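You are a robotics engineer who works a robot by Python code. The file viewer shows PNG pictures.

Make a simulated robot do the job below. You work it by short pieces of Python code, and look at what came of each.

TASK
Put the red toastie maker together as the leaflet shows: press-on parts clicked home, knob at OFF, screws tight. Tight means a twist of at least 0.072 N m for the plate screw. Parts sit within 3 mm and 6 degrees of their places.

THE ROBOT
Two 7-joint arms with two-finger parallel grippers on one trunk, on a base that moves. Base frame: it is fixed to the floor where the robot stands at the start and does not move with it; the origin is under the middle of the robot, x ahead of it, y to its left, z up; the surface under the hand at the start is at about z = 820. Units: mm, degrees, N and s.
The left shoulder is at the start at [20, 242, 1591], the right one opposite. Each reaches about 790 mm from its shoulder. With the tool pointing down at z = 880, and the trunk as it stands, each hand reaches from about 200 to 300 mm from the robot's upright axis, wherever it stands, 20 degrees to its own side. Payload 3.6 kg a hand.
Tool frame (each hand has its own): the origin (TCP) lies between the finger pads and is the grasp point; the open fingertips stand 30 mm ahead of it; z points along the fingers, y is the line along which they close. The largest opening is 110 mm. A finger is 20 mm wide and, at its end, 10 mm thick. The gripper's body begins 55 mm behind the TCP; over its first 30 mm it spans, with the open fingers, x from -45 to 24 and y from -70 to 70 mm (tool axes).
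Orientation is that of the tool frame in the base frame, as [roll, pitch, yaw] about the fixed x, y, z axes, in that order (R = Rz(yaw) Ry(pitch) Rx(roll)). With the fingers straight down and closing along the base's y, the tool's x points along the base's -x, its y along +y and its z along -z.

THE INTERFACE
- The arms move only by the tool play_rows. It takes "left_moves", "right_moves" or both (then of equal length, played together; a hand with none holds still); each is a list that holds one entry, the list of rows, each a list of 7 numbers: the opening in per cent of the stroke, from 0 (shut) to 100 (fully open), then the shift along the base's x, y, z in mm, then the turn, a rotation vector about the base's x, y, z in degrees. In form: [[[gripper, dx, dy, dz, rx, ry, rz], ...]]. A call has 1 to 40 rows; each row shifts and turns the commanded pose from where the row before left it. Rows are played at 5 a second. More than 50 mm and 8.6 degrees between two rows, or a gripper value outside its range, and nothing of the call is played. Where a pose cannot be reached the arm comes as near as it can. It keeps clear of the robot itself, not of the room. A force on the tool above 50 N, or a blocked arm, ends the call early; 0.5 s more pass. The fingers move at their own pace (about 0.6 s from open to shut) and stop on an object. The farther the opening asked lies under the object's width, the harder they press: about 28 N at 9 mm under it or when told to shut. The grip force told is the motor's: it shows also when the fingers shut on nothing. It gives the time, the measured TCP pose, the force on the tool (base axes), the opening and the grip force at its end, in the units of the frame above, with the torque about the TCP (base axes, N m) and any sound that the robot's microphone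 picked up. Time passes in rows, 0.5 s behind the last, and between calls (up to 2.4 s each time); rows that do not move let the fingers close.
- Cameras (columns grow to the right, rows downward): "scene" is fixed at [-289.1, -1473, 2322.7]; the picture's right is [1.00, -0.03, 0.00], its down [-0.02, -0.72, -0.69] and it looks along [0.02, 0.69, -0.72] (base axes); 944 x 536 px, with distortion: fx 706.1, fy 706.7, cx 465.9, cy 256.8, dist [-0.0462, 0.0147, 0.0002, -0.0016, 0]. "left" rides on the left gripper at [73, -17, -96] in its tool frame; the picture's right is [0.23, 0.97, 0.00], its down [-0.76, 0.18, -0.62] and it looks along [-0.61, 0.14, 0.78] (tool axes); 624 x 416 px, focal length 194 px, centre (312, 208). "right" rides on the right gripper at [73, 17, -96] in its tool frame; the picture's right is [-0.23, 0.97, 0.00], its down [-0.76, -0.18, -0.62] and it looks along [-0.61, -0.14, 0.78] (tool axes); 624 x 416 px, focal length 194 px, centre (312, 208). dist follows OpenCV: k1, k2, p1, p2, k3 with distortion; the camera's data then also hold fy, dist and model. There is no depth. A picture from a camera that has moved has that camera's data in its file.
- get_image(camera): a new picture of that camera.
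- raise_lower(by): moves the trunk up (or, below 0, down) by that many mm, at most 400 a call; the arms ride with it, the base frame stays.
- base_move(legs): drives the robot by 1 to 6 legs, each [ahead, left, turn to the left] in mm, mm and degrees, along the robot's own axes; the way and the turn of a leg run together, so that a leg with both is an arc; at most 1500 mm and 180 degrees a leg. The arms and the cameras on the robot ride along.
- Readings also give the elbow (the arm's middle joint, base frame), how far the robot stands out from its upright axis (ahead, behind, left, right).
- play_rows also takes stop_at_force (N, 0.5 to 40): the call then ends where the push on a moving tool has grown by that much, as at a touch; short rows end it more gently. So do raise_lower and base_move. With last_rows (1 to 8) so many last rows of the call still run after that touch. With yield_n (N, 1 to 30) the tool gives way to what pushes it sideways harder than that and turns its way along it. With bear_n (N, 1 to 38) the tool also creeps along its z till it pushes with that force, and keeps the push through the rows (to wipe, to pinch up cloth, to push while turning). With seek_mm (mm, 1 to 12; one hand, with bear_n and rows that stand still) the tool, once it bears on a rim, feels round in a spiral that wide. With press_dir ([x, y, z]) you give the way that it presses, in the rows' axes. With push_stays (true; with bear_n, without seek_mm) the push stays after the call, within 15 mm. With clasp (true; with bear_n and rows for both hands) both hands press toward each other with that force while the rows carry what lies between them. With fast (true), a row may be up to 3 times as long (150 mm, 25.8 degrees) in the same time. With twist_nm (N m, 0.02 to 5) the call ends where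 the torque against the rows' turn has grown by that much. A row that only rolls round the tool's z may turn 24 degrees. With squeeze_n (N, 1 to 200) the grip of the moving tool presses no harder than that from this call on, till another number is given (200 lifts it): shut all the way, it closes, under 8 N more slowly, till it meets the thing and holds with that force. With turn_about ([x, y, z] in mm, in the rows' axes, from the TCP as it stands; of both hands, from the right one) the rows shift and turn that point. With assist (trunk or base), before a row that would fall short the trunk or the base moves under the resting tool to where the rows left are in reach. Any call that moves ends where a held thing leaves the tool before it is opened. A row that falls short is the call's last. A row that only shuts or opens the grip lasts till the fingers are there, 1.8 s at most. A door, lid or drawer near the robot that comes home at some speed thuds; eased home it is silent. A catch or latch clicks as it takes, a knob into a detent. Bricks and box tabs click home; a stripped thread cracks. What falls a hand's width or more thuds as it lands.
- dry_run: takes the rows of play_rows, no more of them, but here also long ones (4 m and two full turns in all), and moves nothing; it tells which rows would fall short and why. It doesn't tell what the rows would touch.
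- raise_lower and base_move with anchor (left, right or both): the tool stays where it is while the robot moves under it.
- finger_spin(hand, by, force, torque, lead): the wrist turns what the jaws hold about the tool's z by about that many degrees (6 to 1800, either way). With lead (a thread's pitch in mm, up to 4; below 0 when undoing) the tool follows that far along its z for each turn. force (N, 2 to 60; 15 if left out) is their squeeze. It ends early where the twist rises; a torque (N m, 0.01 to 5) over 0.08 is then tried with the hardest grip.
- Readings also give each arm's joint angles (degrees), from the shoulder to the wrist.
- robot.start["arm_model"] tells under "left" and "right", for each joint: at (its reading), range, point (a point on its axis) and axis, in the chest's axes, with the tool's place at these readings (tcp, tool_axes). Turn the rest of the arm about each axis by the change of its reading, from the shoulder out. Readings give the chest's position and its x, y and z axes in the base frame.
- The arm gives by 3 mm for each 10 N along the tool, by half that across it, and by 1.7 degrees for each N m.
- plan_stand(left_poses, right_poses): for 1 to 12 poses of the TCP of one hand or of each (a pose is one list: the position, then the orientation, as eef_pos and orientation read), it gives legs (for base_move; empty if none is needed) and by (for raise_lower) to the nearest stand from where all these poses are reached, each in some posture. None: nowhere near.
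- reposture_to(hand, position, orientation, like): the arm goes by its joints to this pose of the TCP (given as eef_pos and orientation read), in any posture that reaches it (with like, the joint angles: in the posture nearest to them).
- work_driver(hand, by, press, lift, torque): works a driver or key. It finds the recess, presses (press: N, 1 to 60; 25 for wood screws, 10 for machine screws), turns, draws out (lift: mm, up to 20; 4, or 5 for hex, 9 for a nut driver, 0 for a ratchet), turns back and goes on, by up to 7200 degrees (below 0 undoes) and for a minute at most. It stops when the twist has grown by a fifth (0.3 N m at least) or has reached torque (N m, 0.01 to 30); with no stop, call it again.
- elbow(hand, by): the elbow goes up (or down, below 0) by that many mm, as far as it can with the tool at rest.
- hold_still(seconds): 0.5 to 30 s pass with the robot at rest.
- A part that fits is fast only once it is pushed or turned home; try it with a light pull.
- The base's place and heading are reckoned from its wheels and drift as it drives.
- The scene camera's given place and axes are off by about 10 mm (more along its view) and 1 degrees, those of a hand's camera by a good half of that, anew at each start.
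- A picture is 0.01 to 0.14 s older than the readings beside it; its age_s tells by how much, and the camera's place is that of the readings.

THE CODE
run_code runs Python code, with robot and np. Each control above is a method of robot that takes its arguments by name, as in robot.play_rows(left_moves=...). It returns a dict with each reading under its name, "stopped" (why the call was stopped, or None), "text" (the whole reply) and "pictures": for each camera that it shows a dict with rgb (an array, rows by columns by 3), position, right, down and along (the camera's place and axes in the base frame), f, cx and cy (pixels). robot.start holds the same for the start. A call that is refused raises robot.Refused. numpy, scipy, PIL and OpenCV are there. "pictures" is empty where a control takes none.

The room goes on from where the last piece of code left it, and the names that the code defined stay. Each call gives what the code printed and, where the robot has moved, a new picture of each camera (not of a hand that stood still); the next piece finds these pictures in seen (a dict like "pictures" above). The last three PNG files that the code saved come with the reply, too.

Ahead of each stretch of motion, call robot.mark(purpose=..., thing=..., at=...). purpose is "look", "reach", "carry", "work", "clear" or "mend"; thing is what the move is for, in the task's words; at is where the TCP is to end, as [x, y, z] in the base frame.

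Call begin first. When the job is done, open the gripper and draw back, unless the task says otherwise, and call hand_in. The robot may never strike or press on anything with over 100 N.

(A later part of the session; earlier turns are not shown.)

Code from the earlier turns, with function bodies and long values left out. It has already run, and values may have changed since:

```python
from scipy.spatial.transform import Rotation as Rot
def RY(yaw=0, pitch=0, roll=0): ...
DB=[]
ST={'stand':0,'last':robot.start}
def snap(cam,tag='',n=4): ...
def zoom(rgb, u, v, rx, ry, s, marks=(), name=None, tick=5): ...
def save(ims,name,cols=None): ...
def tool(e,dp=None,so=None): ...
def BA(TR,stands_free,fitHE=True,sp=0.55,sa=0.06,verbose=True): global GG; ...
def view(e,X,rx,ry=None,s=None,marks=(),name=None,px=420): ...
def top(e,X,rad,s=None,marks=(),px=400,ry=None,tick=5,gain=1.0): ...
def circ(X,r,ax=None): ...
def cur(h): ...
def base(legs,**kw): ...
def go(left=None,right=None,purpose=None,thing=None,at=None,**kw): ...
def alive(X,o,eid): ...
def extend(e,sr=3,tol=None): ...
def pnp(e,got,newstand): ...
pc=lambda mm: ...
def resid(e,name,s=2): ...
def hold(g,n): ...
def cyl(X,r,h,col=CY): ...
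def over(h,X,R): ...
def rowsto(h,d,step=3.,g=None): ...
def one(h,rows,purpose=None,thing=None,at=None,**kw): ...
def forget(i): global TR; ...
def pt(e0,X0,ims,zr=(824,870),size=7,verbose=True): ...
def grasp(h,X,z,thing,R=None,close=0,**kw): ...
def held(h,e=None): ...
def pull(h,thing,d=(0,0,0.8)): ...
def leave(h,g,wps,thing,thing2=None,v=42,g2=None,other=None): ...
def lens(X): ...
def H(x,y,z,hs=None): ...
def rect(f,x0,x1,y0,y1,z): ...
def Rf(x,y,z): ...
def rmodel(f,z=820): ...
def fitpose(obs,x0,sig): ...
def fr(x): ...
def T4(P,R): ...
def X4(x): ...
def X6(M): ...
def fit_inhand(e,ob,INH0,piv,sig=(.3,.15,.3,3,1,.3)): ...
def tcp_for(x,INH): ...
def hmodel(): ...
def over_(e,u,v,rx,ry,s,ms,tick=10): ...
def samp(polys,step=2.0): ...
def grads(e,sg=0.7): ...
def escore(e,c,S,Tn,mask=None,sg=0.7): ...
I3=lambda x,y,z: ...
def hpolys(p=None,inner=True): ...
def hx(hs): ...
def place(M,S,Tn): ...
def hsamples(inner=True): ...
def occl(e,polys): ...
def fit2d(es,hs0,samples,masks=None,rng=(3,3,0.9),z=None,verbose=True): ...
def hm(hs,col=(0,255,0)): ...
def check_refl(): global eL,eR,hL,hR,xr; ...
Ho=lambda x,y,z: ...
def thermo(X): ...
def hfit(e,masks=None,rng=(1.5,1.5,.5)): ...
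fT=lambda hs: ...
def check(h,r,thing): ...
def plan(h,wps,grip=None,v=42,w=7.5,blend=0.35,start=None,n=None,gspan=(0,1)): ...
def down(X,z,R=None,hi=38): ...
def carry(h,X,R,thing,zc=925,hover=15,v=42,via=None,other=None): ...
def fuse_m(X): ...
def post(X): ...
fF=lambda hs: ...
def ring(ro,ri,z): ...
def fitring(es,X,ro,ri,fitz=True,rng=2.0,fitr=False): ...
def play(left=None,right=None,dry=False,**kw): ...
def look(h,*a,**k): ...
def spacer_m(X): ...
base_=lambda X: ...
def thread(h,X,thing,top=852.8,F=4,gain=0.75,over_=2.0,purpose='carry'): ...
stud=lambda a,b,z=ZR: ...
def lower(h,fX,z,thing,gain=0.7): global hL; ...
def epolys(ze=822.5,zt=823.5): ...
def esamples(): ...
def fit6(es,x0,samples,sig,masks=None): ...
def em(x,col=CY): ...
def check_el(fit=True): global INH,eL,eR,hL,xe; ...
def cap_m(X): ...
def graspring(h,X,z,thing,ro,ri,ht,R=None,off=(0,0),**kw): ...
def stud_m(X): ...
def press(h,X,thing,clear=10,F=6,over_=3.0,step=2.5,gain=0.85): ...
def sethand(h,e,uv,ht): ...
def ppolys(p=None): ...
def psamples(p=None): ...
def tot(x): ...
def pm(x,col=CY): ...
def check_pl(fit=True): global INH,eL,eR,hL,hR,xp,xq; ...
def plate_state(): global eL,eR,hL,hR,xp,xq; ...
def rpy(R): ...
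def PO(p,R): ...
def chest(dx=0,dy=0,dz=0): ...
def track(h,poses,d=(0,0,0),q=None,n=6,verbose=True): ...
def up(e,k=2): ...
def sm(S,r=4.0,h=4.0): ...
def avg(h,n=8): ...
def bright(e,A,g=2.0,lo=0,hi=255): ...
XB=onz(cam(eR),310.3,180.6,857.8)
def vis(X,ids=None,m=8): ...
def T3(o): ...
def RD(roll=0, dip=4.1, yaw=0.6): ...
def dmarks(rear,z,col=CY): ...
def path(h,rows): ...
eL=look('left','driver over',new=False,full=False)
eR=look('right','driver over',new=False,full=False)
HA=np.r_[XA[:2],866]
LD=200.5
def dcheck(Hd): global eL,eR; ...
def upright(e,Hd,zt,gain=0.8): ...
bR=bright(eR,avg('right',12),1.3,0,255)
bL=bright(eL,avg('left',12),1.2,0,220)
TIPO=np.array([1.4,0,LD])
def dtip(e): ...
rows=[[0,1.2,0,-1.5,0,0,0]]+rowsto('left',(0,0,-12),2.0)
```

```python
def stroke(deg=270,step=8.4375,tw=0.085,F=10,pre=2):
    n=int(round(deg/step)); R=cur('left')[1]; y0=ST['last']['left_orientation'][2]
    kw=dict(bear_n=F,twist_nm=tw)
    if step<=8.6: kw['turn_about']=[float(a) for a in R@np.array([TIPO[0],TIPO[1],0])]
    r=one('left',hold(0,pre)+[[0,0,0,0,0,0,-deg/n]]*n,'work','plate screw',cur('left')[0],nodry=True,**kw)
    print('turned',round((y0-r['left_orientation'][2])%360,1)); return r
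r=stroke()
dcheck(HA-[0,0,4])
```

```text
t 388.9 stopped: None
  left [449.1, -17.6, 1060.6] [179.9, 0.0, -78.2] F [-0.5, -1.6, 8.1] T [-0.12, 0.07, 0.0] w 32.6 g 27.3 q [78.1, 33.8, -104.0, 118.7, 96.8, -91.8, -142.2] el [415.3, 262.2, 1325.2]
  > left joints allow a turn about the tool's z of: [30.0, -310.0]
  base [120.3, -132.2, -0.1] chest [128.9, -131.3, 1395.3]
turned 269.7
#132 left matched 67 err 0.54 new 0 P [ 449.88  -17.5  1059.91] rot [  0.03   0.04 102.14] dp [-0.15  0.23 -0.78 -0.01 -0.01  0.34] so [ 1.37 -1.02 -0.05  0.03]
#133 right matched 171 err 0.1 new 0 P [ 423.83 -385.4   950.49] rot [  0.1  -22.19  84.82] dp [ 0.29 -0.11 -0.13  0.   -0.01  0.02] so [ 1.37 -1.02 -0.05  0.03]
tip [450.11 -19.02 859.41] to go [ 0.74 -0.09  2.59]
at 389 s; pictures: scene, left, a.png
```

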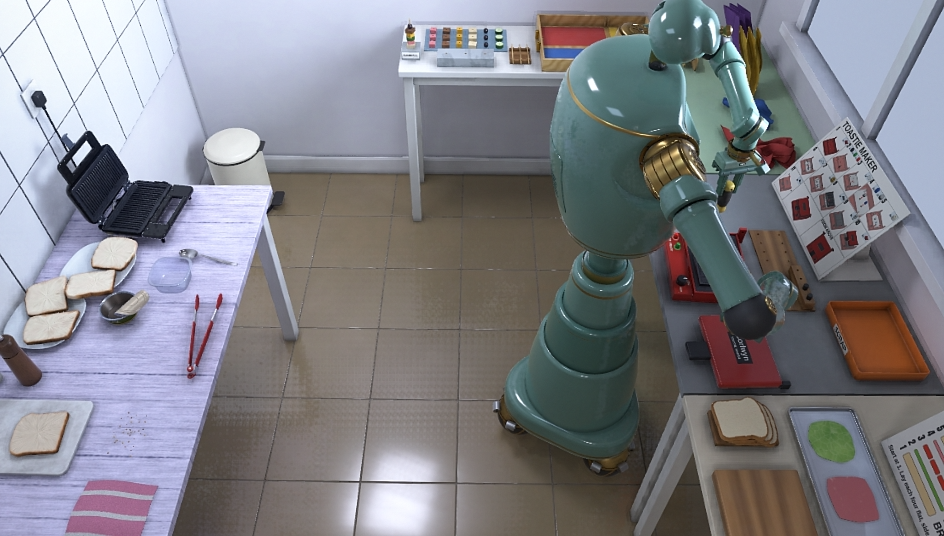

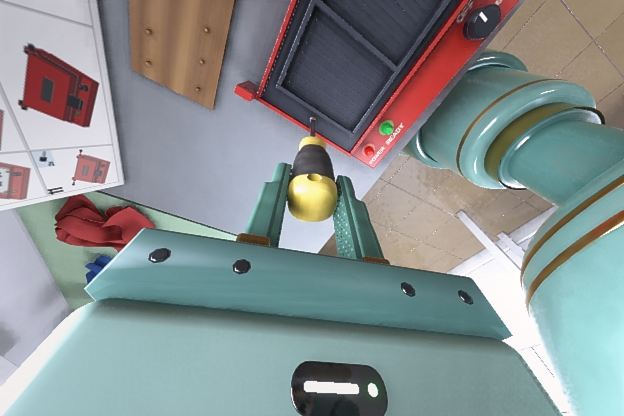

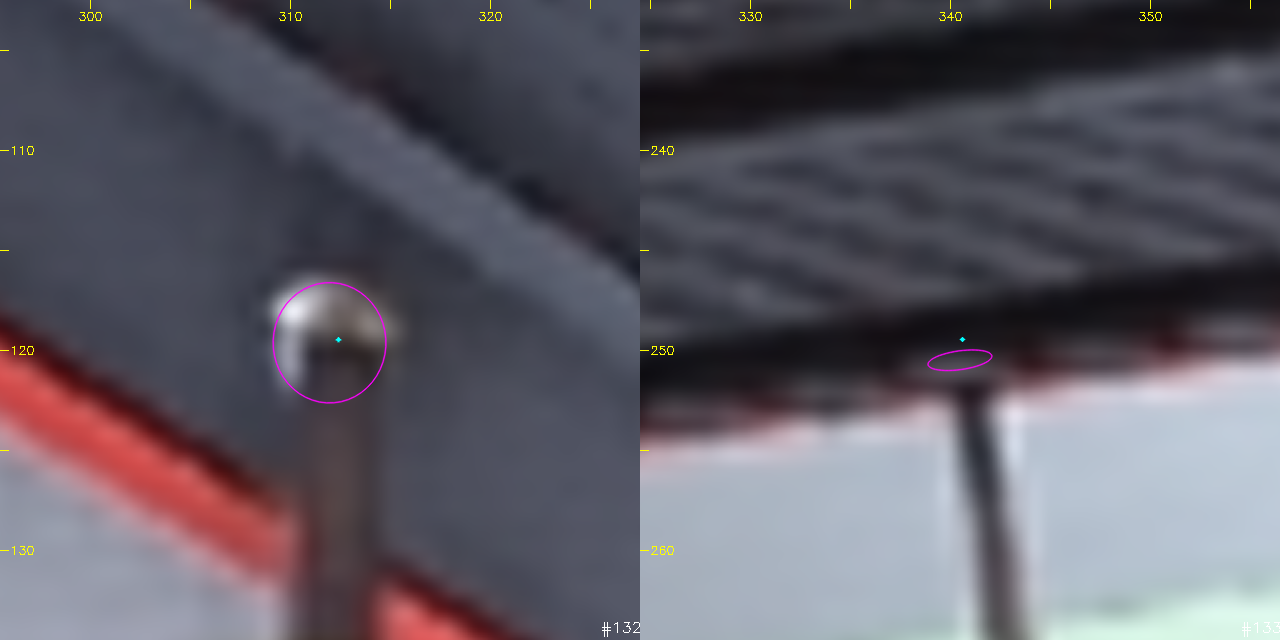

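```python
def rewind(deg=270,lift=7.5):
    R=cur('left')[1]; o=np.array([TIPO[0],TIPO[1],0]); d=R@o-Rot.from_euler('z',deg,degrees=True).as_matrix()@R@o
    n=int(np.ceil(deg/23)); rows=[[0,0,0,lift*.55,0,0,0],[0,0,0,lift*.45,0,0,0]]+[[0,0,0,0,0,0,deg/n]]*n+[[0,float(d[0]),float(d[1]),-0.5,0,0,0]]
    return one('left',rows,'work','plate screw',cur('left')[0]+[0,0,lift],nodry=True)
rewind()
dcheck(HA-[0,0,4])
```

```text
t 392.1 stopped: None
  left [450.2, -17.7, 1063.2] [179.9, -0.2, -168.4] F [-0.7, 0.1, -0.9] T [-0.02, -0.02, 0.01] w 32.5 g 26.9 q [89.0, 30.4, -115.8, 118.6, 97.3, -79.8, 126.1] el [431.1, 247.2, 1370.2]
  > left joints allow a turn about the tool's z of: [300.0, -40.0]
  base [120.3, -132.2, -0.1] chest [129.7, -129.5, 1395.7]
#134 left matched 65 err 0.43 new 0 P [ 452.03  -17.55 1063.28] rot [ 0.    0.21 11.5 ] dp [ 0.21  0.66 -0.31 -0.01  0.02 -0.08] so [ 1.37 -1.02 -0.05  0.03]
#135 right matched 170 err 0.1 new 0 P [ 424.22 -385.31  950.35] rot [  0.11 -22.18  84.82] dp [ 0.34 -0.17 -0.17 -0.   -0.    0.02] so [ 1.37 -1.02 -0.05  0.03]
tip [449.94 -17.97 862.78] to go [ 0.91 -1.14 -0.78]
at 392 s; pictures: scene, left, a.png
```

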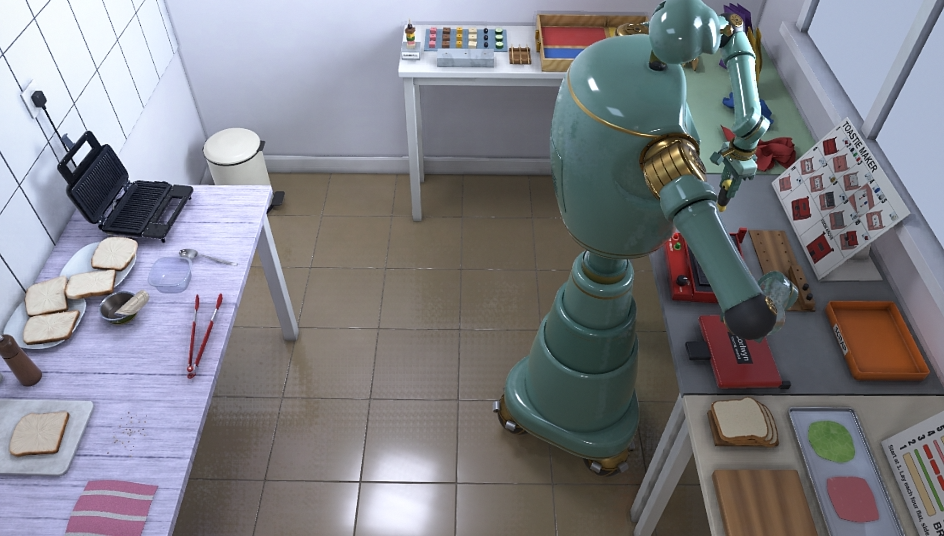

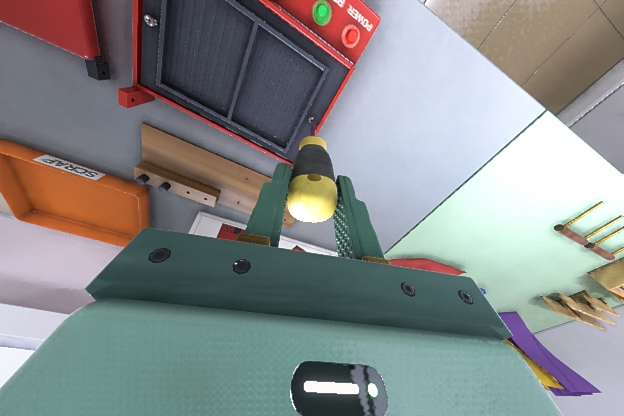

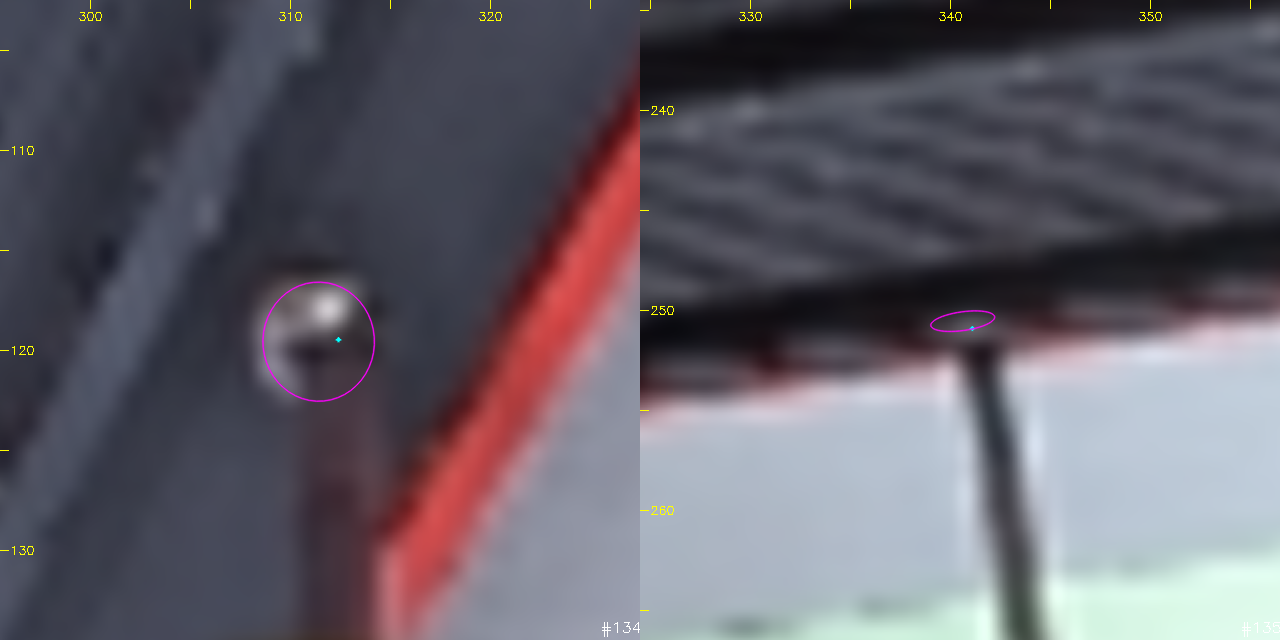

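```python
def centre(Hd,gain=0.85,dz=0.):
    d=(Hd-dtip(eL))*gain; return one('left',[[0,float(d[0]),float(d[1]),dz,0,0,0]],nodry=True,quiet=True)
def stroke(deg=270,step=8.4375,tw=0.085,F=10,pre=3,shift=(0,0)):
    n=int(round(deg/step)); R=cur('left')[1]; y0=ST['last']['left_orientation'][2]
    kw=dict(bear_n=F,twist_nm=tw)
    if step<=8.6: kw['turn_about']=[float(a) for a in R@np.array([TIPO[0],TIPO[1],0])]
    r=one('left',[[0,float(shift[0]),float(shift[1]),0,0,0,0]]+hold(0,pre-1)+[[0,0,0,0,0,0,-deg/n]]*n,'work','plate screw',cur('left')[0],nodry=True,**kw)
    print('turned',round((y0-r['left_orientation'][2])%360,1)); return r
r=stroke(shift=(0.6,-1.3))
dcheck(HA-[0,0,4])
```

```text
t 399.6 stopped: None
  left [449.4, -18.3, 1060.9] [-180.0, 0.2, -78.5] F [0.0, 0.5, 9.5] T [0.12, 0.12, -0.02] w 32.5 g 27.6 q [80.0, 32.9, -106.2, 118.3, 96.9, -89.9, -142.4] el [421.4, 255.9, 1331.6]
  > left joints allow a turn about the tool's z of: [30.0, -310.0]
  base [120.3, -132.2, -0.1] chest [129.9, -131.3, 1394.9]
turned 270.1
#136 left matched 67 err 0.56 new 0 P [ 450.29  -18.89 1059.56] rot [  0.06  -0.2  101.69] dp [ 0.07  0.46 -0.88  0.01 -0.01  0.14] so [ 1.37 -1.02 -0.05  0.03]
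#137 right matched 170 err 0.15 new 0 P [ 423.82 -385.32  950.48] rot [  0.1  -22.18  84.82] dp [ 0.32 -0.23 -0.19 -0.   -0.01  0.02] so [ 1.37 -1.02 -0.05  0.03]
tip [450.21 -19.6  859.05] to go [0.64 0.49 2.95]
at 400 s; pictures: scene, left, a.png
```

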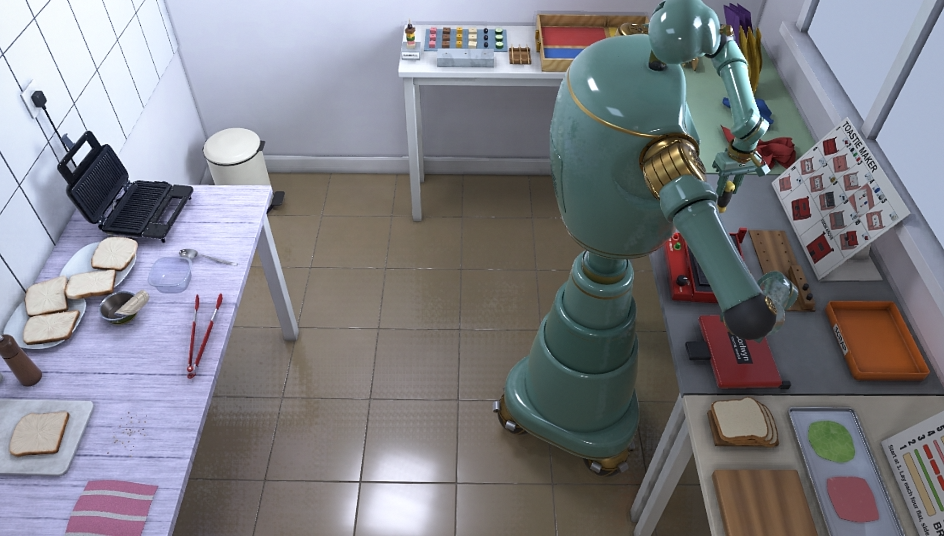

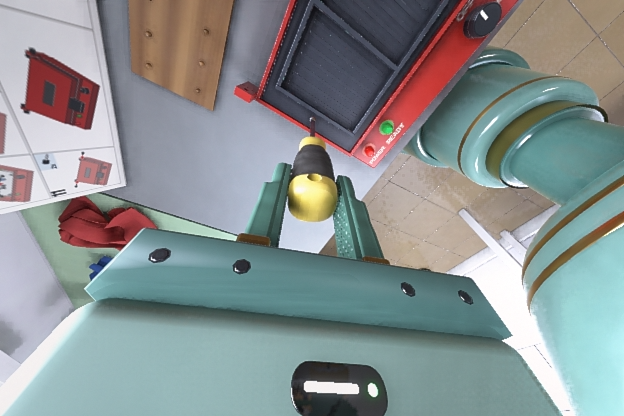

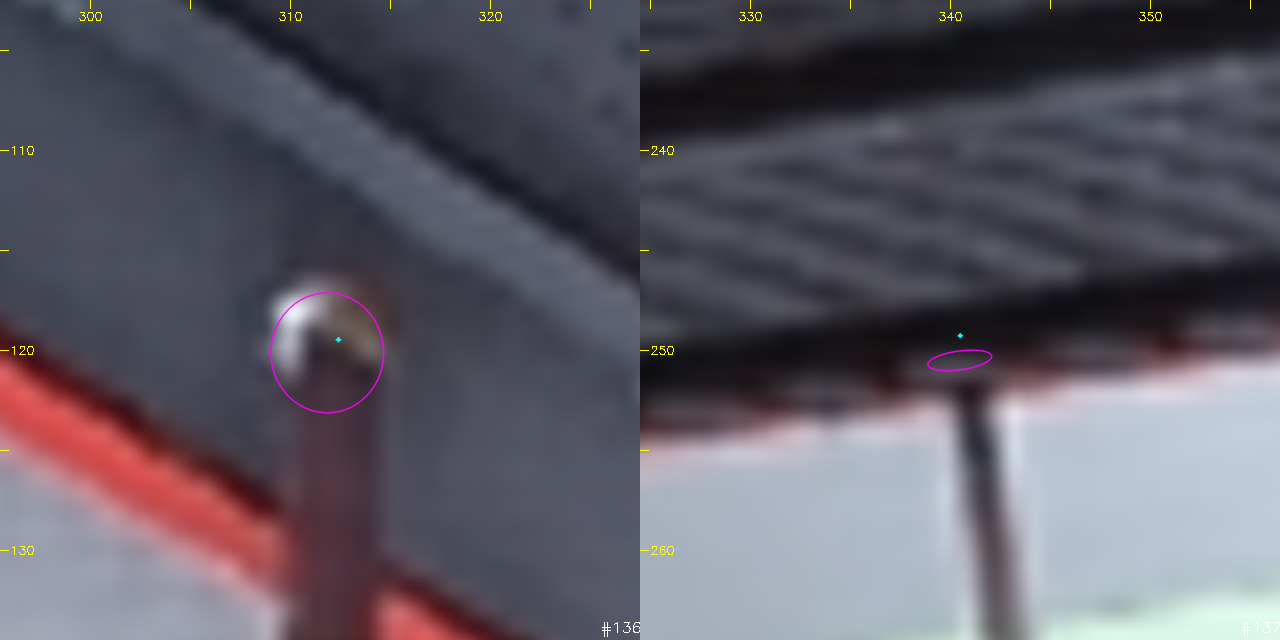

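```python
def cycle(Hd,**kw):
    global eL
    rewind(lift=9)
    eL=look('left','rewound',new=False,full=False); d=(Hd-dtip(eL)); print('to go',d.round(2))
    r=stroke(shift=d[:2]*0.7,pre=4,**kw)
    dcheck(Hd); return r
r=cycle(HA-[0,0,4])
```

```text
t 403.1 stopped: None
  left [451.4, -17.9, 1064.9] [-179.6, -0.2, -168.4] F [-0.2, -0.4, -0.8] T [-0.01, 0.0, 0.0] w 32.5 g 27.7 q [91.2, 29.7, -117.9, 118.5, 97.6, -77.2, 125.4] el [433.9, 243.6, 1379.6]
  > left joints allow a turn about the tool's z of: [300.0, -50.0]
  base [120.3, -132.2, -0.1] chest [129.9, -129.8, 1396.4]
#138 left matched 71 err 0.52 new 0 P [ 453.47  -18.41 1064.93] rot [-0.2   0.27 11.6 ] dp [ 0.02  0.34 -0.74  0.11  0.07 -0.04] so [ 1.37 -1.02 -0.05  0.03]
to go [-0.47  0.47 -2.44]
t 405.7 stopped: stopped in row 11 (left hand): the torque grew by the amount asked; the commanded pose is now the measured one
  left [452.8, -20.5, 1059.7] [-179.6, -0.3, 146.1] F [-0.1, -0.1, 1.3] T [-0.01, 0.05, 0.01] w 32.5 g 27.2 q [89.0, 29.6, -116.4, 117.6, 97.2, -78.8, 80.0] el [435.8, 242.9, 1369.6]
  > left joints allow a turn about the tool's z of: [250.0, -90.0]
  > stopped in row 11 (left hand): the torque grew by the amount asked; the commanded pose is now the measured one
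  base [120.3, -132.2, -0.1] chest [130.0, -129.9, 1396.3]
turned 45.5
#139 left matched 135 err 0.18 new 0 P [ 453.92  -20.73 1059.95] rot [ -0.34   0.23 -33.87] dp [ 0.69  0.24  0.64 -0.01 -0.06  0.05] so [ 1.37 -1.02 -0.05  0.03]
#140 right matched 170 err 0.11 new 0 P [ 424.15 -385.25  950.3 ] rot [  0.12 -22.18  84.82] dp [ 0.17 -0.16 -0.22 -0.   -0.    0.03] so [ 1.37 -1.02 -0.05  0.03]
tip [451.42 -20.49 859.46] to go [-0.56  1.38  2.54]
at 406 s; pictures: scene, left, a.png
```

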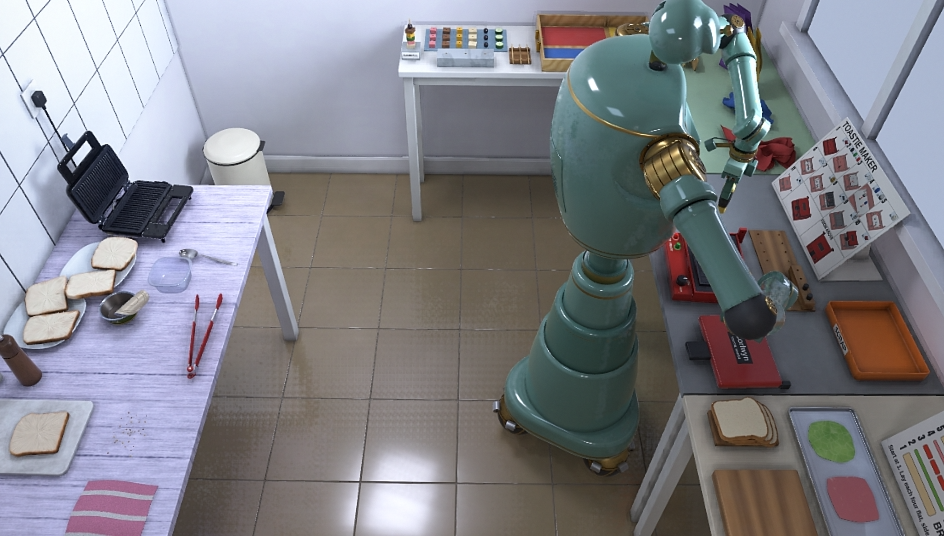

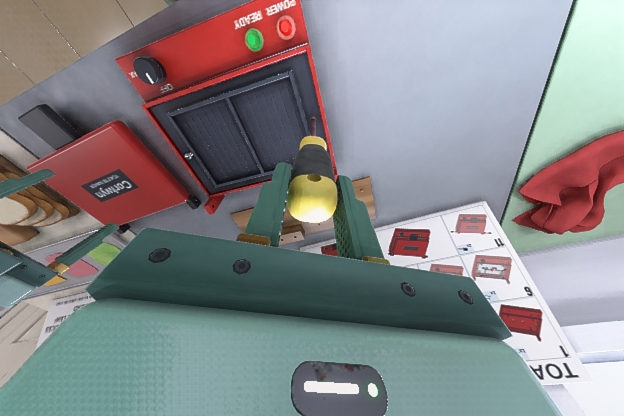

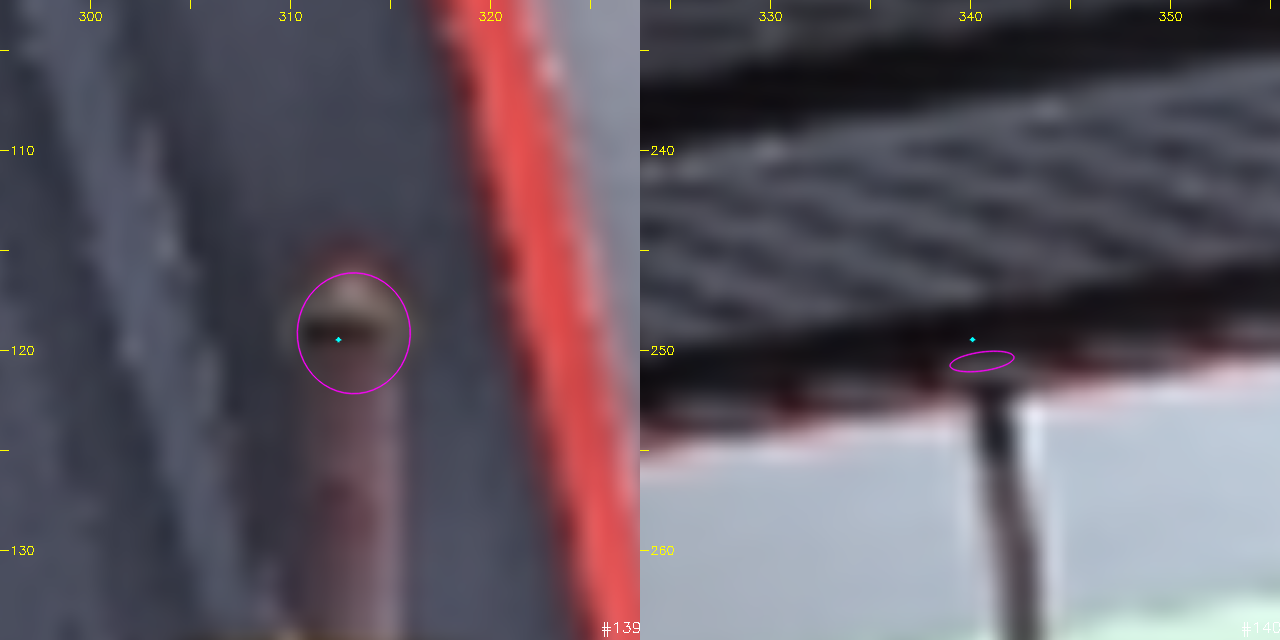

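```python
r=stroke(deg=60,step=2,tw=0.095,pre=3)
dcheck(HA-[0,0,4])
```

```text
t 407.7 stopped: stopped in row 8 (left hand): the torque grew by the amount asked; the commanded pose is now the measured one
  left [452.8, -20.7, 1059.7] [-179.6, -0.3, 139.8] F [-0.1, -0.3, 0.6] T [-0.02, 0.06, -0.02] w 32.5 g 27.2 q [88.8, 29.7, -116.1, 117.5, 97.4, -79.1, 73.7] el [435.8, 242.9, 1369.6]
  > left joints allow a turn about the tool's z of: [250.0, -100.0]
  > stopped in row 8 (left hand): the torque grew by the amount asked; the commanded pose is now the measured one
  base [120.3, -132.2, -0.1] chest [130.0, -129.9, 1396.3]
turned 6.3
#141 left matched 127 err 0.22 new 0 P [ 454.02  -21.05 1059.89] rot [ -0.38   0.28 -40.16] dp [-0.03  0.78  0.18  0.01 -0.02  0.09] so [ 1.37 -1.02 -0.05  0.03]
#142 right matched 170 err 0.12 new 0 P [ 424.22 -385.27  950.27] rot [  0.12 -22.18  84.82] dp [ 0.23 -0.19 -0.3  -0.   -0.    0.03] so [ 1.37 -1.02 -0.05  0.03]
tip [451.34 -20.53 859.41] to go [-0.49  1.42  2.59]
at 408 s; pictures: scene, left, a.png
```

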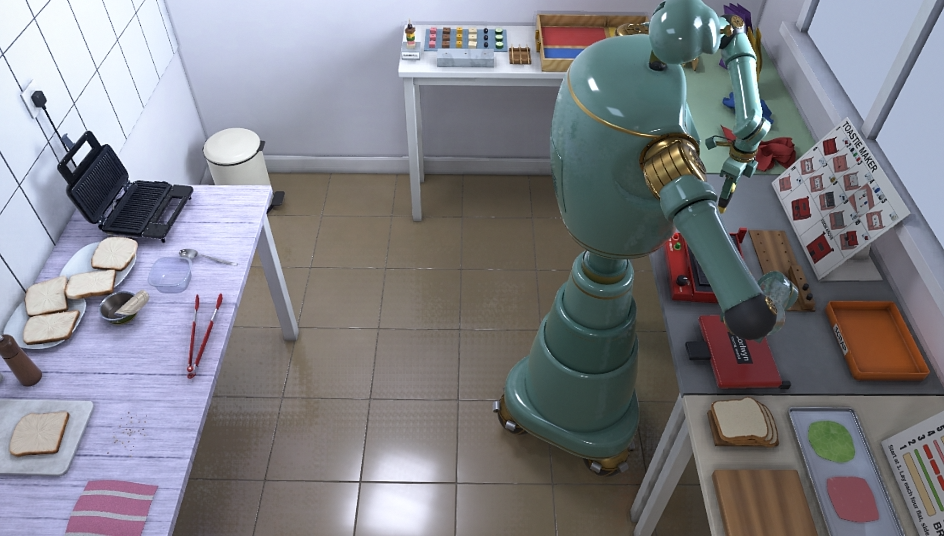

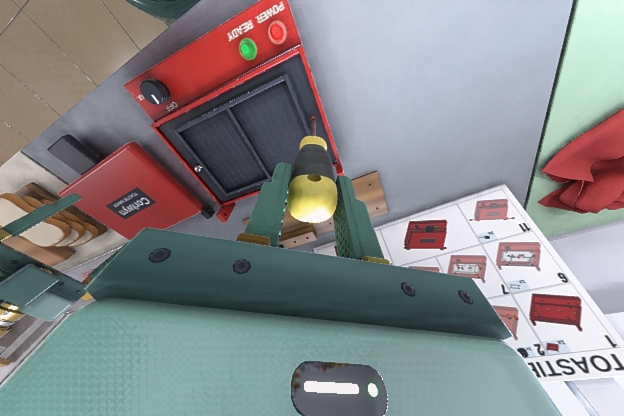

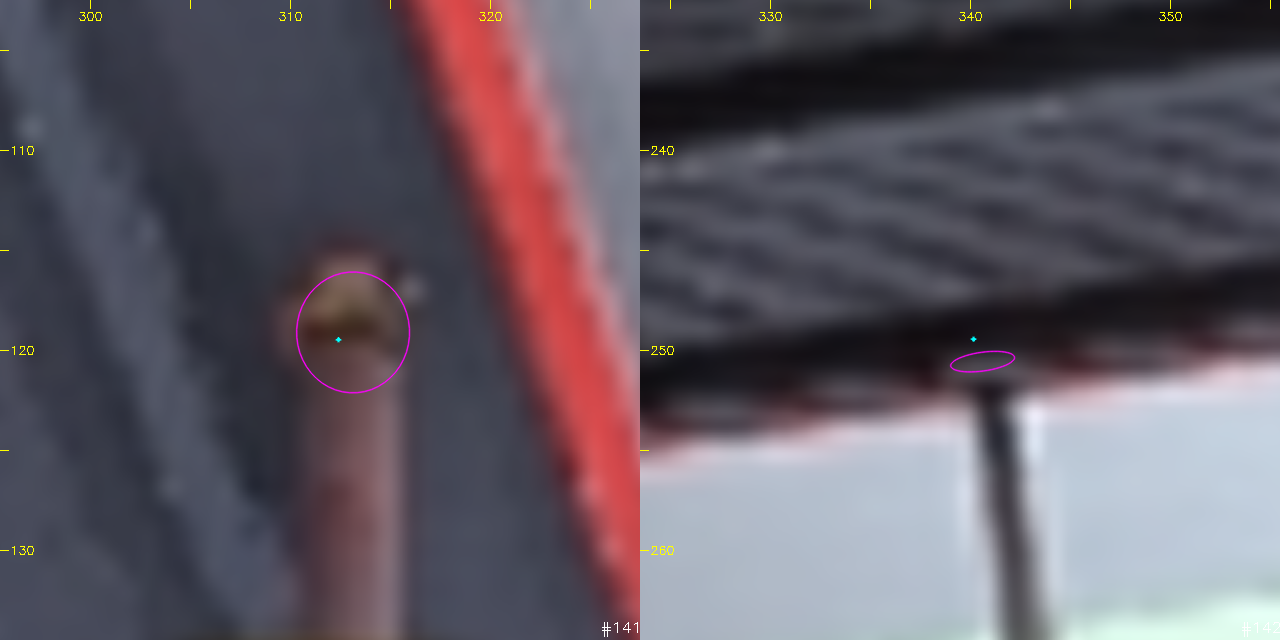

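```python
HB=np.r_[XB[:2],866.]; P,R=cur('left'); RV=RY(-18); T=HB+[0,0,6]-RV@TIPO
w=[(P+[0,0,10],R,7),(P+[-2,-25,26],None,25),((T[0]+1,T[1]+22,T[2]+16),RV),(T+[0,0,5],None,14),(T,None,5)]
rows=plan('left',w); print([tuple(int(a) for a in (P+R[:,2]*LD)) for P,R in path('left',rows)])
one('left',rows,'carry','screwdriver',T)
dcheck(HB)
try: play(left=[[0,0,0,0,0,0,-22.5]]*12,dry=True)
except Exception as ex: print(ex)
try: print(robot.dry_run(left_moves=[[[0,0,0,0,0,0,-22.5]]*12],turn_about=[-1.4,0,0])['text'])
except Exception as ex: print(ex)
```

```text
[(452, -21, 862), (452, -23, 869), (450, -40, 881), (447, -72, 885), (443, -111, 886), (439, -149, 887), (435, -187, 887), (433, -209, 884), (433, -221, 878), (433, -224, 873), (433, -224, 872)]
dry: every row is in reach
t 410.3 stopped: None
  left [431.1, -225.4, 1070.6] [-179.9, -0.2, 162.0] F [0.0, 0.1, -0.8] T [-0.01, 0.01, 0.01] w 32.5 g 27.2 q [89.5, -8.0, -112.9, 92.1, 109.9, -79.8, 105.8] el [451.6, 42.0, 1373.0]
  > left joints allow a turn about the tool's z of: [290.0, -80.0]
  base [120.3, -132.2, -0.1] chest [129.9, -129.9, 1396.4]
#143 left matched 227 err 0.13 new 0 P [ 432.7  -225.91 1071.78] rot [  0.03   0.15 -18.05] dp [ 0.38  0.64  0.29  0.09 -0.05  0.02] so [ 1.37 -1.02 -0.05  0.03]
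#144 right matched 170 err 0.19 new 0 P [ 424.21 -385.32  950.29] rot [  0.11 -22.18  84.81] dp [ 0.32 -0.19 -0.23 -0.   -0.01  0.02] so [ 1.37 -1.02 -0.05  0.03]
tip [ 430.91 -225.2   871.28] to go [ 1.01  1.06 -5.28]
dry: every row is in reach
every row is in reach
at 410 s; pictures: scene, left, a.png
```

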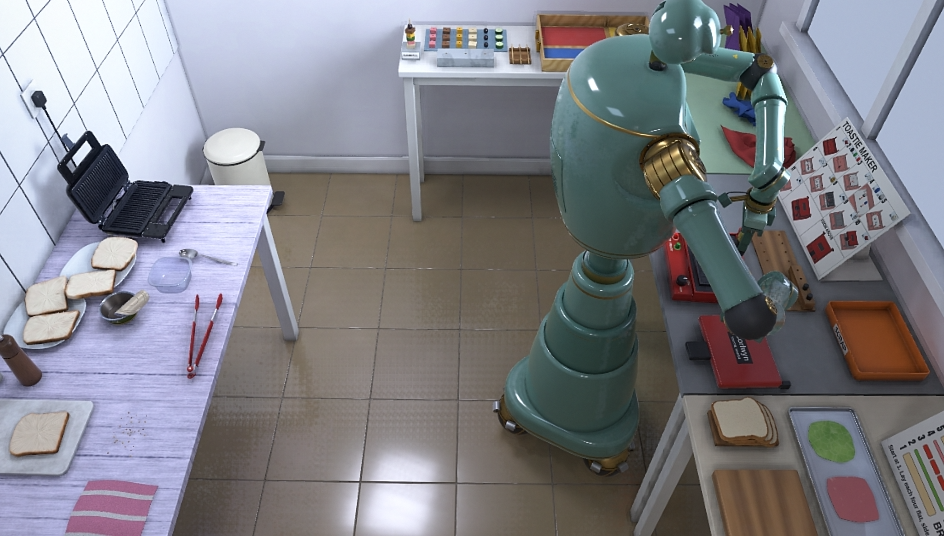

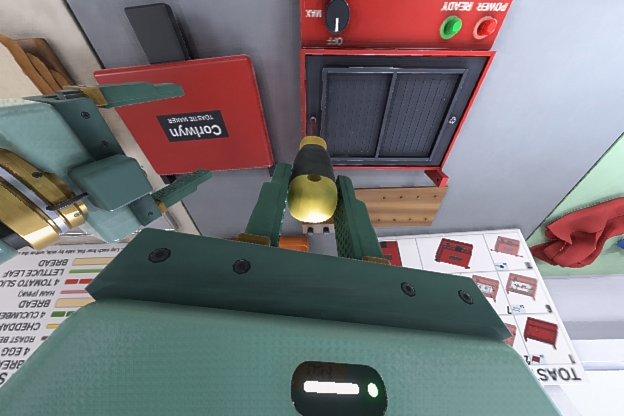

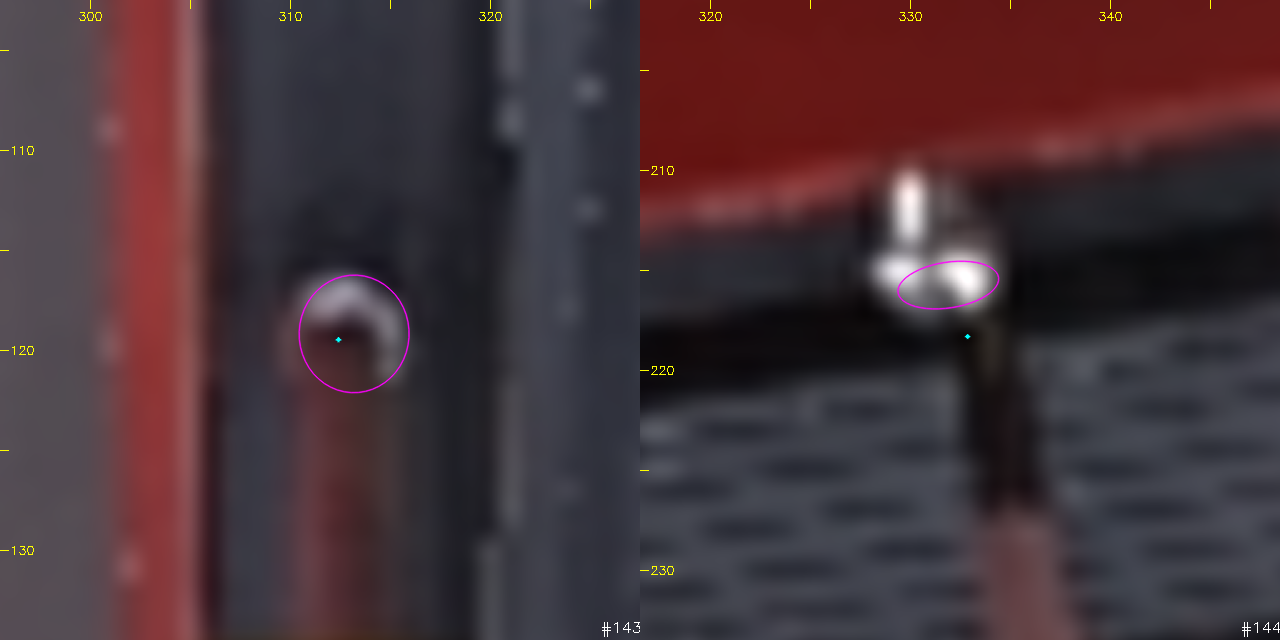

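```python
TIPO=np.array([2.8,0.3,LD]); HB=np.array([432.2,-224.7,866.])
d=HB-dtip(eL); print(d)
rows=[[0,float(d[0]*.9),float(d[1]*.9),-1.0,0,0,0],[0,0,0,-1.5,0,0,0]]+rowsto('left',(0,0,-10),2.0)
r=one('left',rows,'work','plate screw',np.r_[HB[:2],863+LD],stop_at_force=5,nodry=True)
dcheck(HB)
```

```text
[ 2.52549891 -0.22202633 -5.28528153]
t 412.2 stopped: stopped in row 7 (left hand): the force on the tool changed by as much as was asked; the commanded pose now lies on the row's line, as far along as the tool got
  left [434.1, -224.5, 1063.3] [-179.8, -0.3, 162.0] F [0.7, 0.1, -0.2] T [0.04, 0.02, 0.01] w 32.5 g 27.3 q [88.3, -7.9, -113.2, 91.0, 109.1, -79.3, 104.8] el [452.5, 45.3, 1367.0]
  > left joints allow a turn about the tool's z of: [280.0, -80.0]
  > stopped in row 7 (left hand): the force on the tool changed by as much as was asked; the commanded pose now lies on the row's line, as far along as the tool got
  base [120.3, -132.2, -0.1] chest [129.8, -130.0, 1396.3]
#145 left matched 234 err 0.2 new 0 P [ 435.57 -225.55 1063.41] rot [ -0.18   0.23 -17.97] dp [-0.04 -0.03  0.22  0.02  0.01 -0.01] so [ 1.37 -1.02 -0.05  0.03]
#146 right matched 170 err 0.19 new 0 P [ 424.31 -385.27  950.14] rot [  0.11 -22.18  84.82] dp [ 0.43 -0.19 -0.33 -0.   -0.01  0.02] so [ 1.37 -1.02 -0.05  0.03]
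tip [ 432.04 -224.76  862.92] to go [0.16 0.06 3.08]
at 412 s; pictures: scene, left, a.png
```

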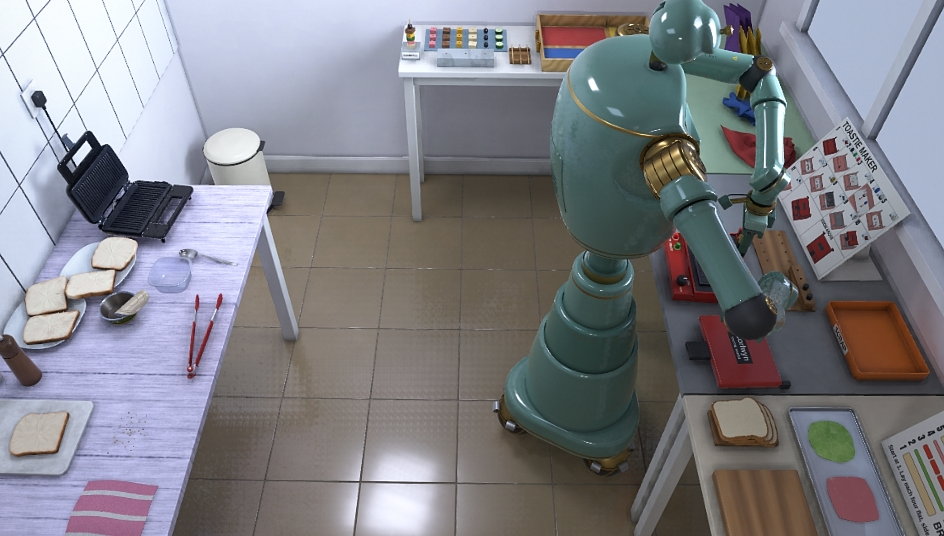

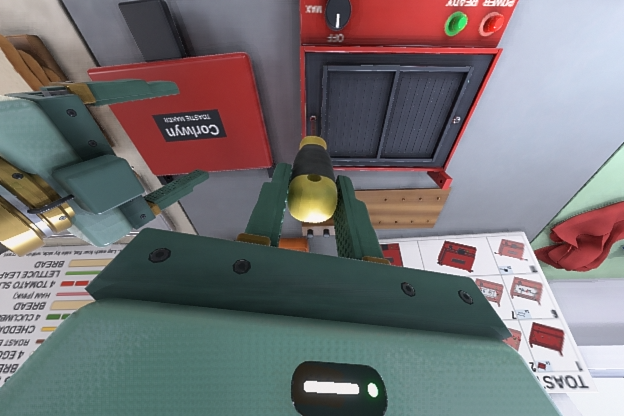

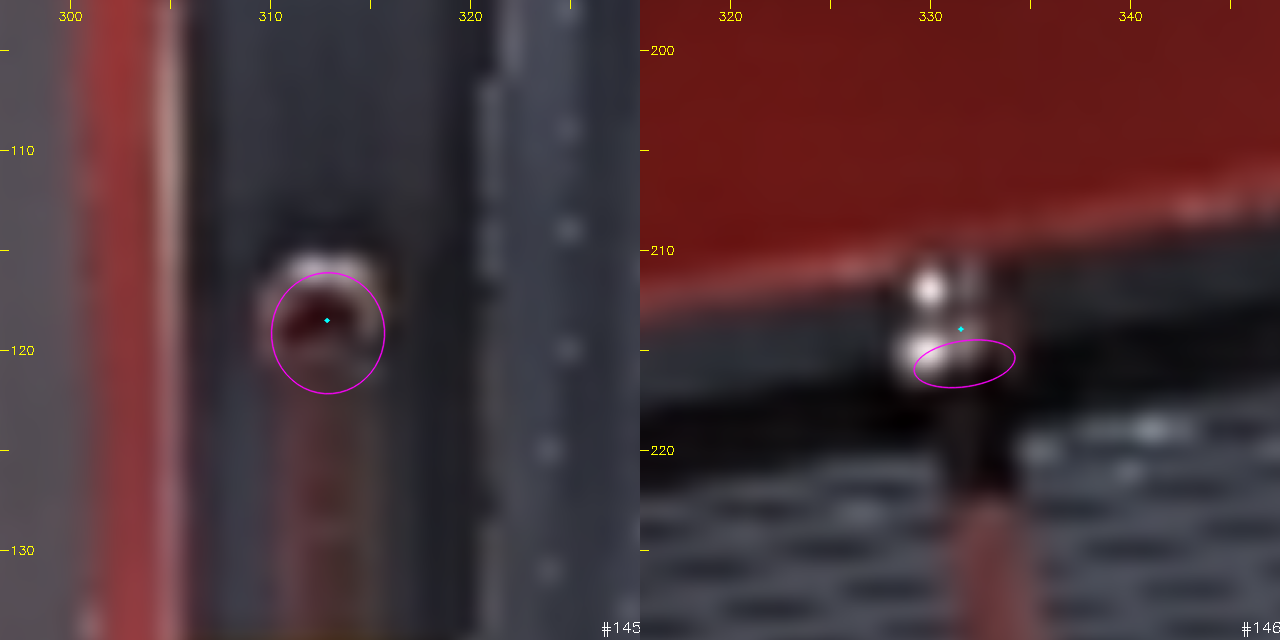

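```python
def stroke(deg=270,step=8.4375,tw=0.085,F=10,pre=3,shift=(0,0)):
    n=int(round(deg/step)); R=cur('left')[1]; y0=ST['last']['left_orientation'][2]
    kw=dict(bear_n=F,twist_nm=tw,turn_about=[float(a) for a in R@np.array([TIPO[0],TIPO[1],0])])
    rows=[[0,float(shift[0]),float(shift[1]),0,0,0,0]]+hold(0,pre-1)+[[0,0,0,0,0,0,-deg/n]]*n
    r=one('left',rows,'work','plate screw',cur('left')[0],nodry=True,**kw)
    print('turned',round((y0-r['left_orientation'][2])%360,1)); return r
try:
    r=stroke(step=22.5,pre=2)
    dcheck(HB)
except robot.Refused as ex: print('refused',ex)
```

```text
t 415.5 stopped: None
  left [432.2, -219.9, 1063.0] [-180.0, -0.2, -107.6] F [0.4, -0.1, 8.9] T [-0.03, 0.0, -0.01] w 32.5 g 26.9 q [69.6, -2.6, -94.8, 92.1, 101.4, -105.6, -158.1] el [436.7, 67.7, 1278.2]
  > left joints allow a turn about the tool's z of: [10.0, -350.0]
  base [120.3, -132.2, -0.1] chest [129.4, -129.7, 1395.2]
turned 269.6
#147 left matched 68 err 0.37 new 0 P [ 433.38 -220.96 1063.51] rot [-0.07  0.16 72.27] dp [-0.75 -0.12  0.5  -0.03  0.02 -0.04] so [ 1.37 -1.02 -0.05  0.03]
#148 right matched 171 err 0.2 new 0 P [ 423.88 -385.33  950.43] rot [  0.1  -22.19  84.81] dp [ 0.29 -0.24 -0.24  0.01 -0.01  0.02] so [ 1.37 -1.02 -0.05  0.03]
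tip [ 432.31 -224.15  863.02] to go [-0.11 -0.55  2.98]
at 416 s; pictures: scene, left, a.png
```

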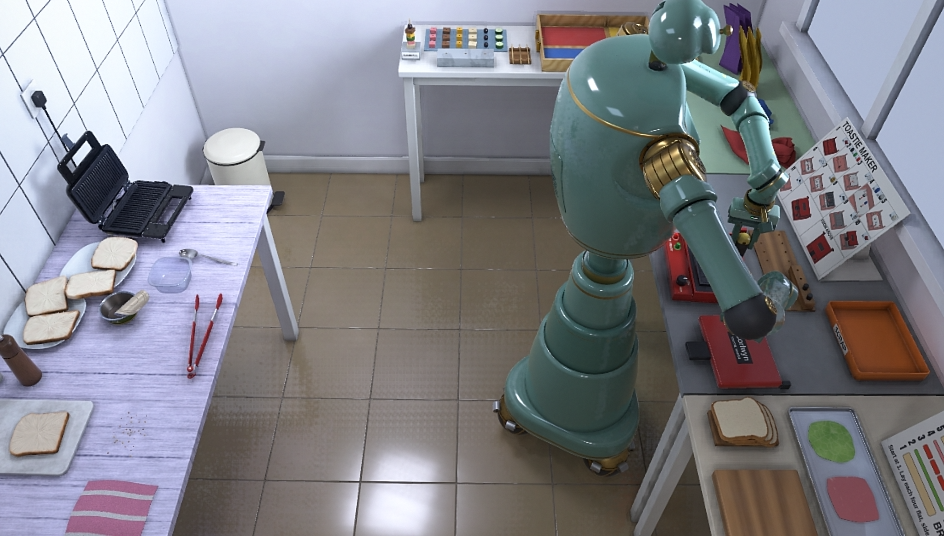

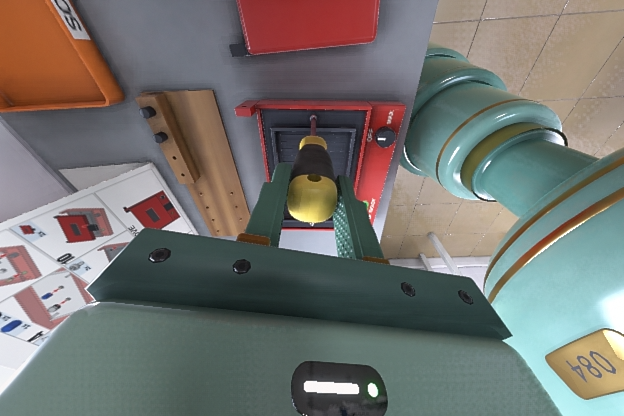

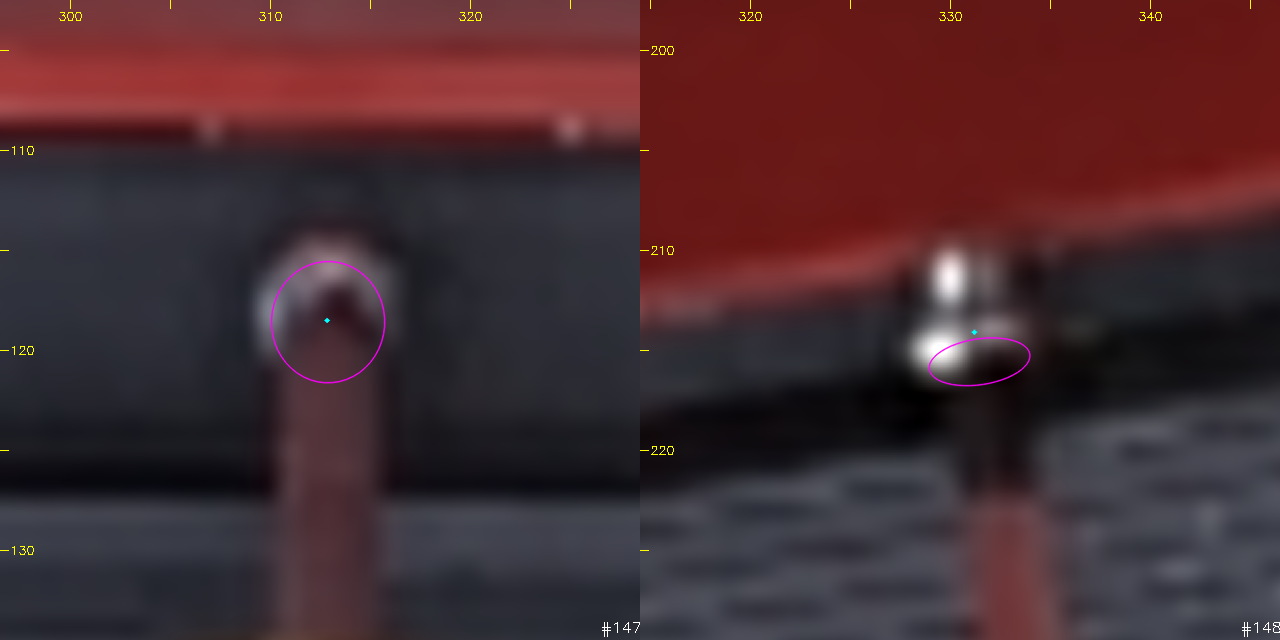

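```python
def rewind(deg=270,lift=9):
    R=cur('left')[1]; n=int(np.ceil(deg/23))
    rows=[[0,0,0,lift*.55,0,0,0],[0,0,0,lift*.45,0,0,0]]+[[0,0,0,0,0,0,deg/n]]*n
    return one('left',rows,'work','plate screw',cur('left')[0]+[0,0,lift],nodry=True,quiet=True,turn_about=[float(a) for a in R@np.array([TIPO[0],TIPO[1],0])])
def gauge(A=None):
    A=avg('right',4) if A is None else A.astype(float)
    p=A[214:230,331:335,0].mean(1); lo=p[1:4].min(); hi=p[-4:].mean(); t=(lo+hi)/2
    k=max(i for i in range(len(p)-1) if p[i]<t<=p[i+1]); return 214+k+(t-p[k])/(p[k+1]-p[k])
print('gauge',gauge(DB[146]['rgb']),gauge(DB[148]['rgb']))
IMS=[]
def cycle(Hd,**kw):
    global eL,eR
    rewind()
    eL=look('left','rewound',new=False,full=False); d=(Hd-dtip(eL)); print('to go',d.round(2))
    r=stroke(shift=d[:2]*0.7,pre=3,**kw)
    eL=look('left','stroke',new=False,full=False); eR=snap('right','stroke'); print('tip',dtip(eL).round(2),'gauge',round(gauge(),2))
    IMS.append(zoom(eR['rgb'],331,217,10,12,16)); return r
for k in range(3):
    r=cycle(HB,step=22.5)
    if r['stopped']: break
save(IMS,'a.png')
```

```text
gauge 222.3765923566879 222.18921232876713
#149 left matched 227 err 0.24 new 0 P [ 436.81 -224.74 1067.94] rot [  0.13  -0.13 -18.06] dp [-0.15  0.46 -0.49  0.14 -0.05 -0.04] so [ 1.37 -1.02 -0.05  0.03]
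to go [-2.6  -1.4  -1.44]
t 422.5 stopped: None
  left [432.2, -222.4, 1062.6] [-179.9, 0.4, -107.9] F [0.7, -0.1, 10.4] T [0.08, 0.0, -0.01] w 32.5 g 27.8 q [71.6, -3.3, -96.9, 91.6, 102.0, -103.1, -158.5] el [442.4, 68.1, 1287.0]
  > left joints allow a turn about the tool's z of: [10.0, -350.0]
  base [120.3, -132.2, -0.1] chest [129.0, -129.7, 1394.5]
turned 269.8
#150 left matched 67 err 0.48 new 0 P [ 432.84 -222.54 1063.02] rot [-0.08 -0.33 72.39] dp [-0.65  0.98  0.5  -0.01  0.02  0.27] so [ 1.37 -1.02 -0.05  0.03]
tip [ 432.31 -224.08  862.5 ] gauge 221.58
#152 left matched 232 err 0.28 new 0 P [ 435.48 -226.7  1067.03] rot [  0.07   0.02 -18.44] dp [-0.41  0.13 -0.74  0.05  0.03 -0.25] so [ 1.37 -1.02 -0.05  0.03]
to go [-0.73  0.57 -0.53]
t 429.3 stopped: None
  left [433.3, -220.8, 1061.3] [-179.9, 0.1, -107.8] F [0.1, -0.3, 7.3] T [-0.13, 0.01, 0.01] w 32.4 g 27.3 q [72.6, -3.1, -98.0, 92.0, 102.1, -101.2, -159.0] el [438.4, 62.6, 1293.9]
  > left joints allow a turn about the tool's z of: [10.0, -350.0]
  base [120.3, -132.2, -0.1] chest [128.2, -129.7, 1395.4]
turned 269.6
#153 left matched 65 err 0.72 new 0 P [ 433.22 -220.77 1061.72] rot [-0.07 -0.03 72.52] dp [-0.58  0.96  0.62  0.01  0.01  0.34] so [ 1.37 -1.02 -0.05  0.03]
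tip [ 432.34 -223.33  861.22] gauge 221.3
#155 left matched 200 err 0.31 new 0 P [ 433.7  -226.26 1067.23] rot [  0.13   0.02 -18.24] dp [-0.8  -0.55 -1.77  0.02  0.05 -0.44] so [ 1.37 -1.02 -0.05  0.03]
to go [ 0.98 -0.06 -0.73]
t 436.2 stopped: None
  left [430.3, -221.1, 1061.6] [-179.7, -0.1, -107.7] F [0.1, 0.1, 9.7] T [0.05, -0.08, -0.01] w 32.4 g 27.2 q [73.0, -2.9, -97.8, 92.7, 102.4, -101.6, -158.3] el [444.9, 65.8, 1287.2]
  > left joints allow a turn about the tool's z of: [10.0, -350.0]
  base [120.3, -132.2, -0.1] chest [129.5, -129.7, 1391.4]
turned 270.0
#156 left matched 67 err 0.5 new 0 P [ 432.26 -221.04 1061.83] rot [-0.29  0.1  72.29] dp [ 0.33 -0.09  0.41 -0.04 -0.01  0.04] so [ 1.37 -1.02 -0.05  0.03]
tip [ 431.98 -224.26  861.33] gauge 221.03
at 436 s; pictures: scene, a.png
```

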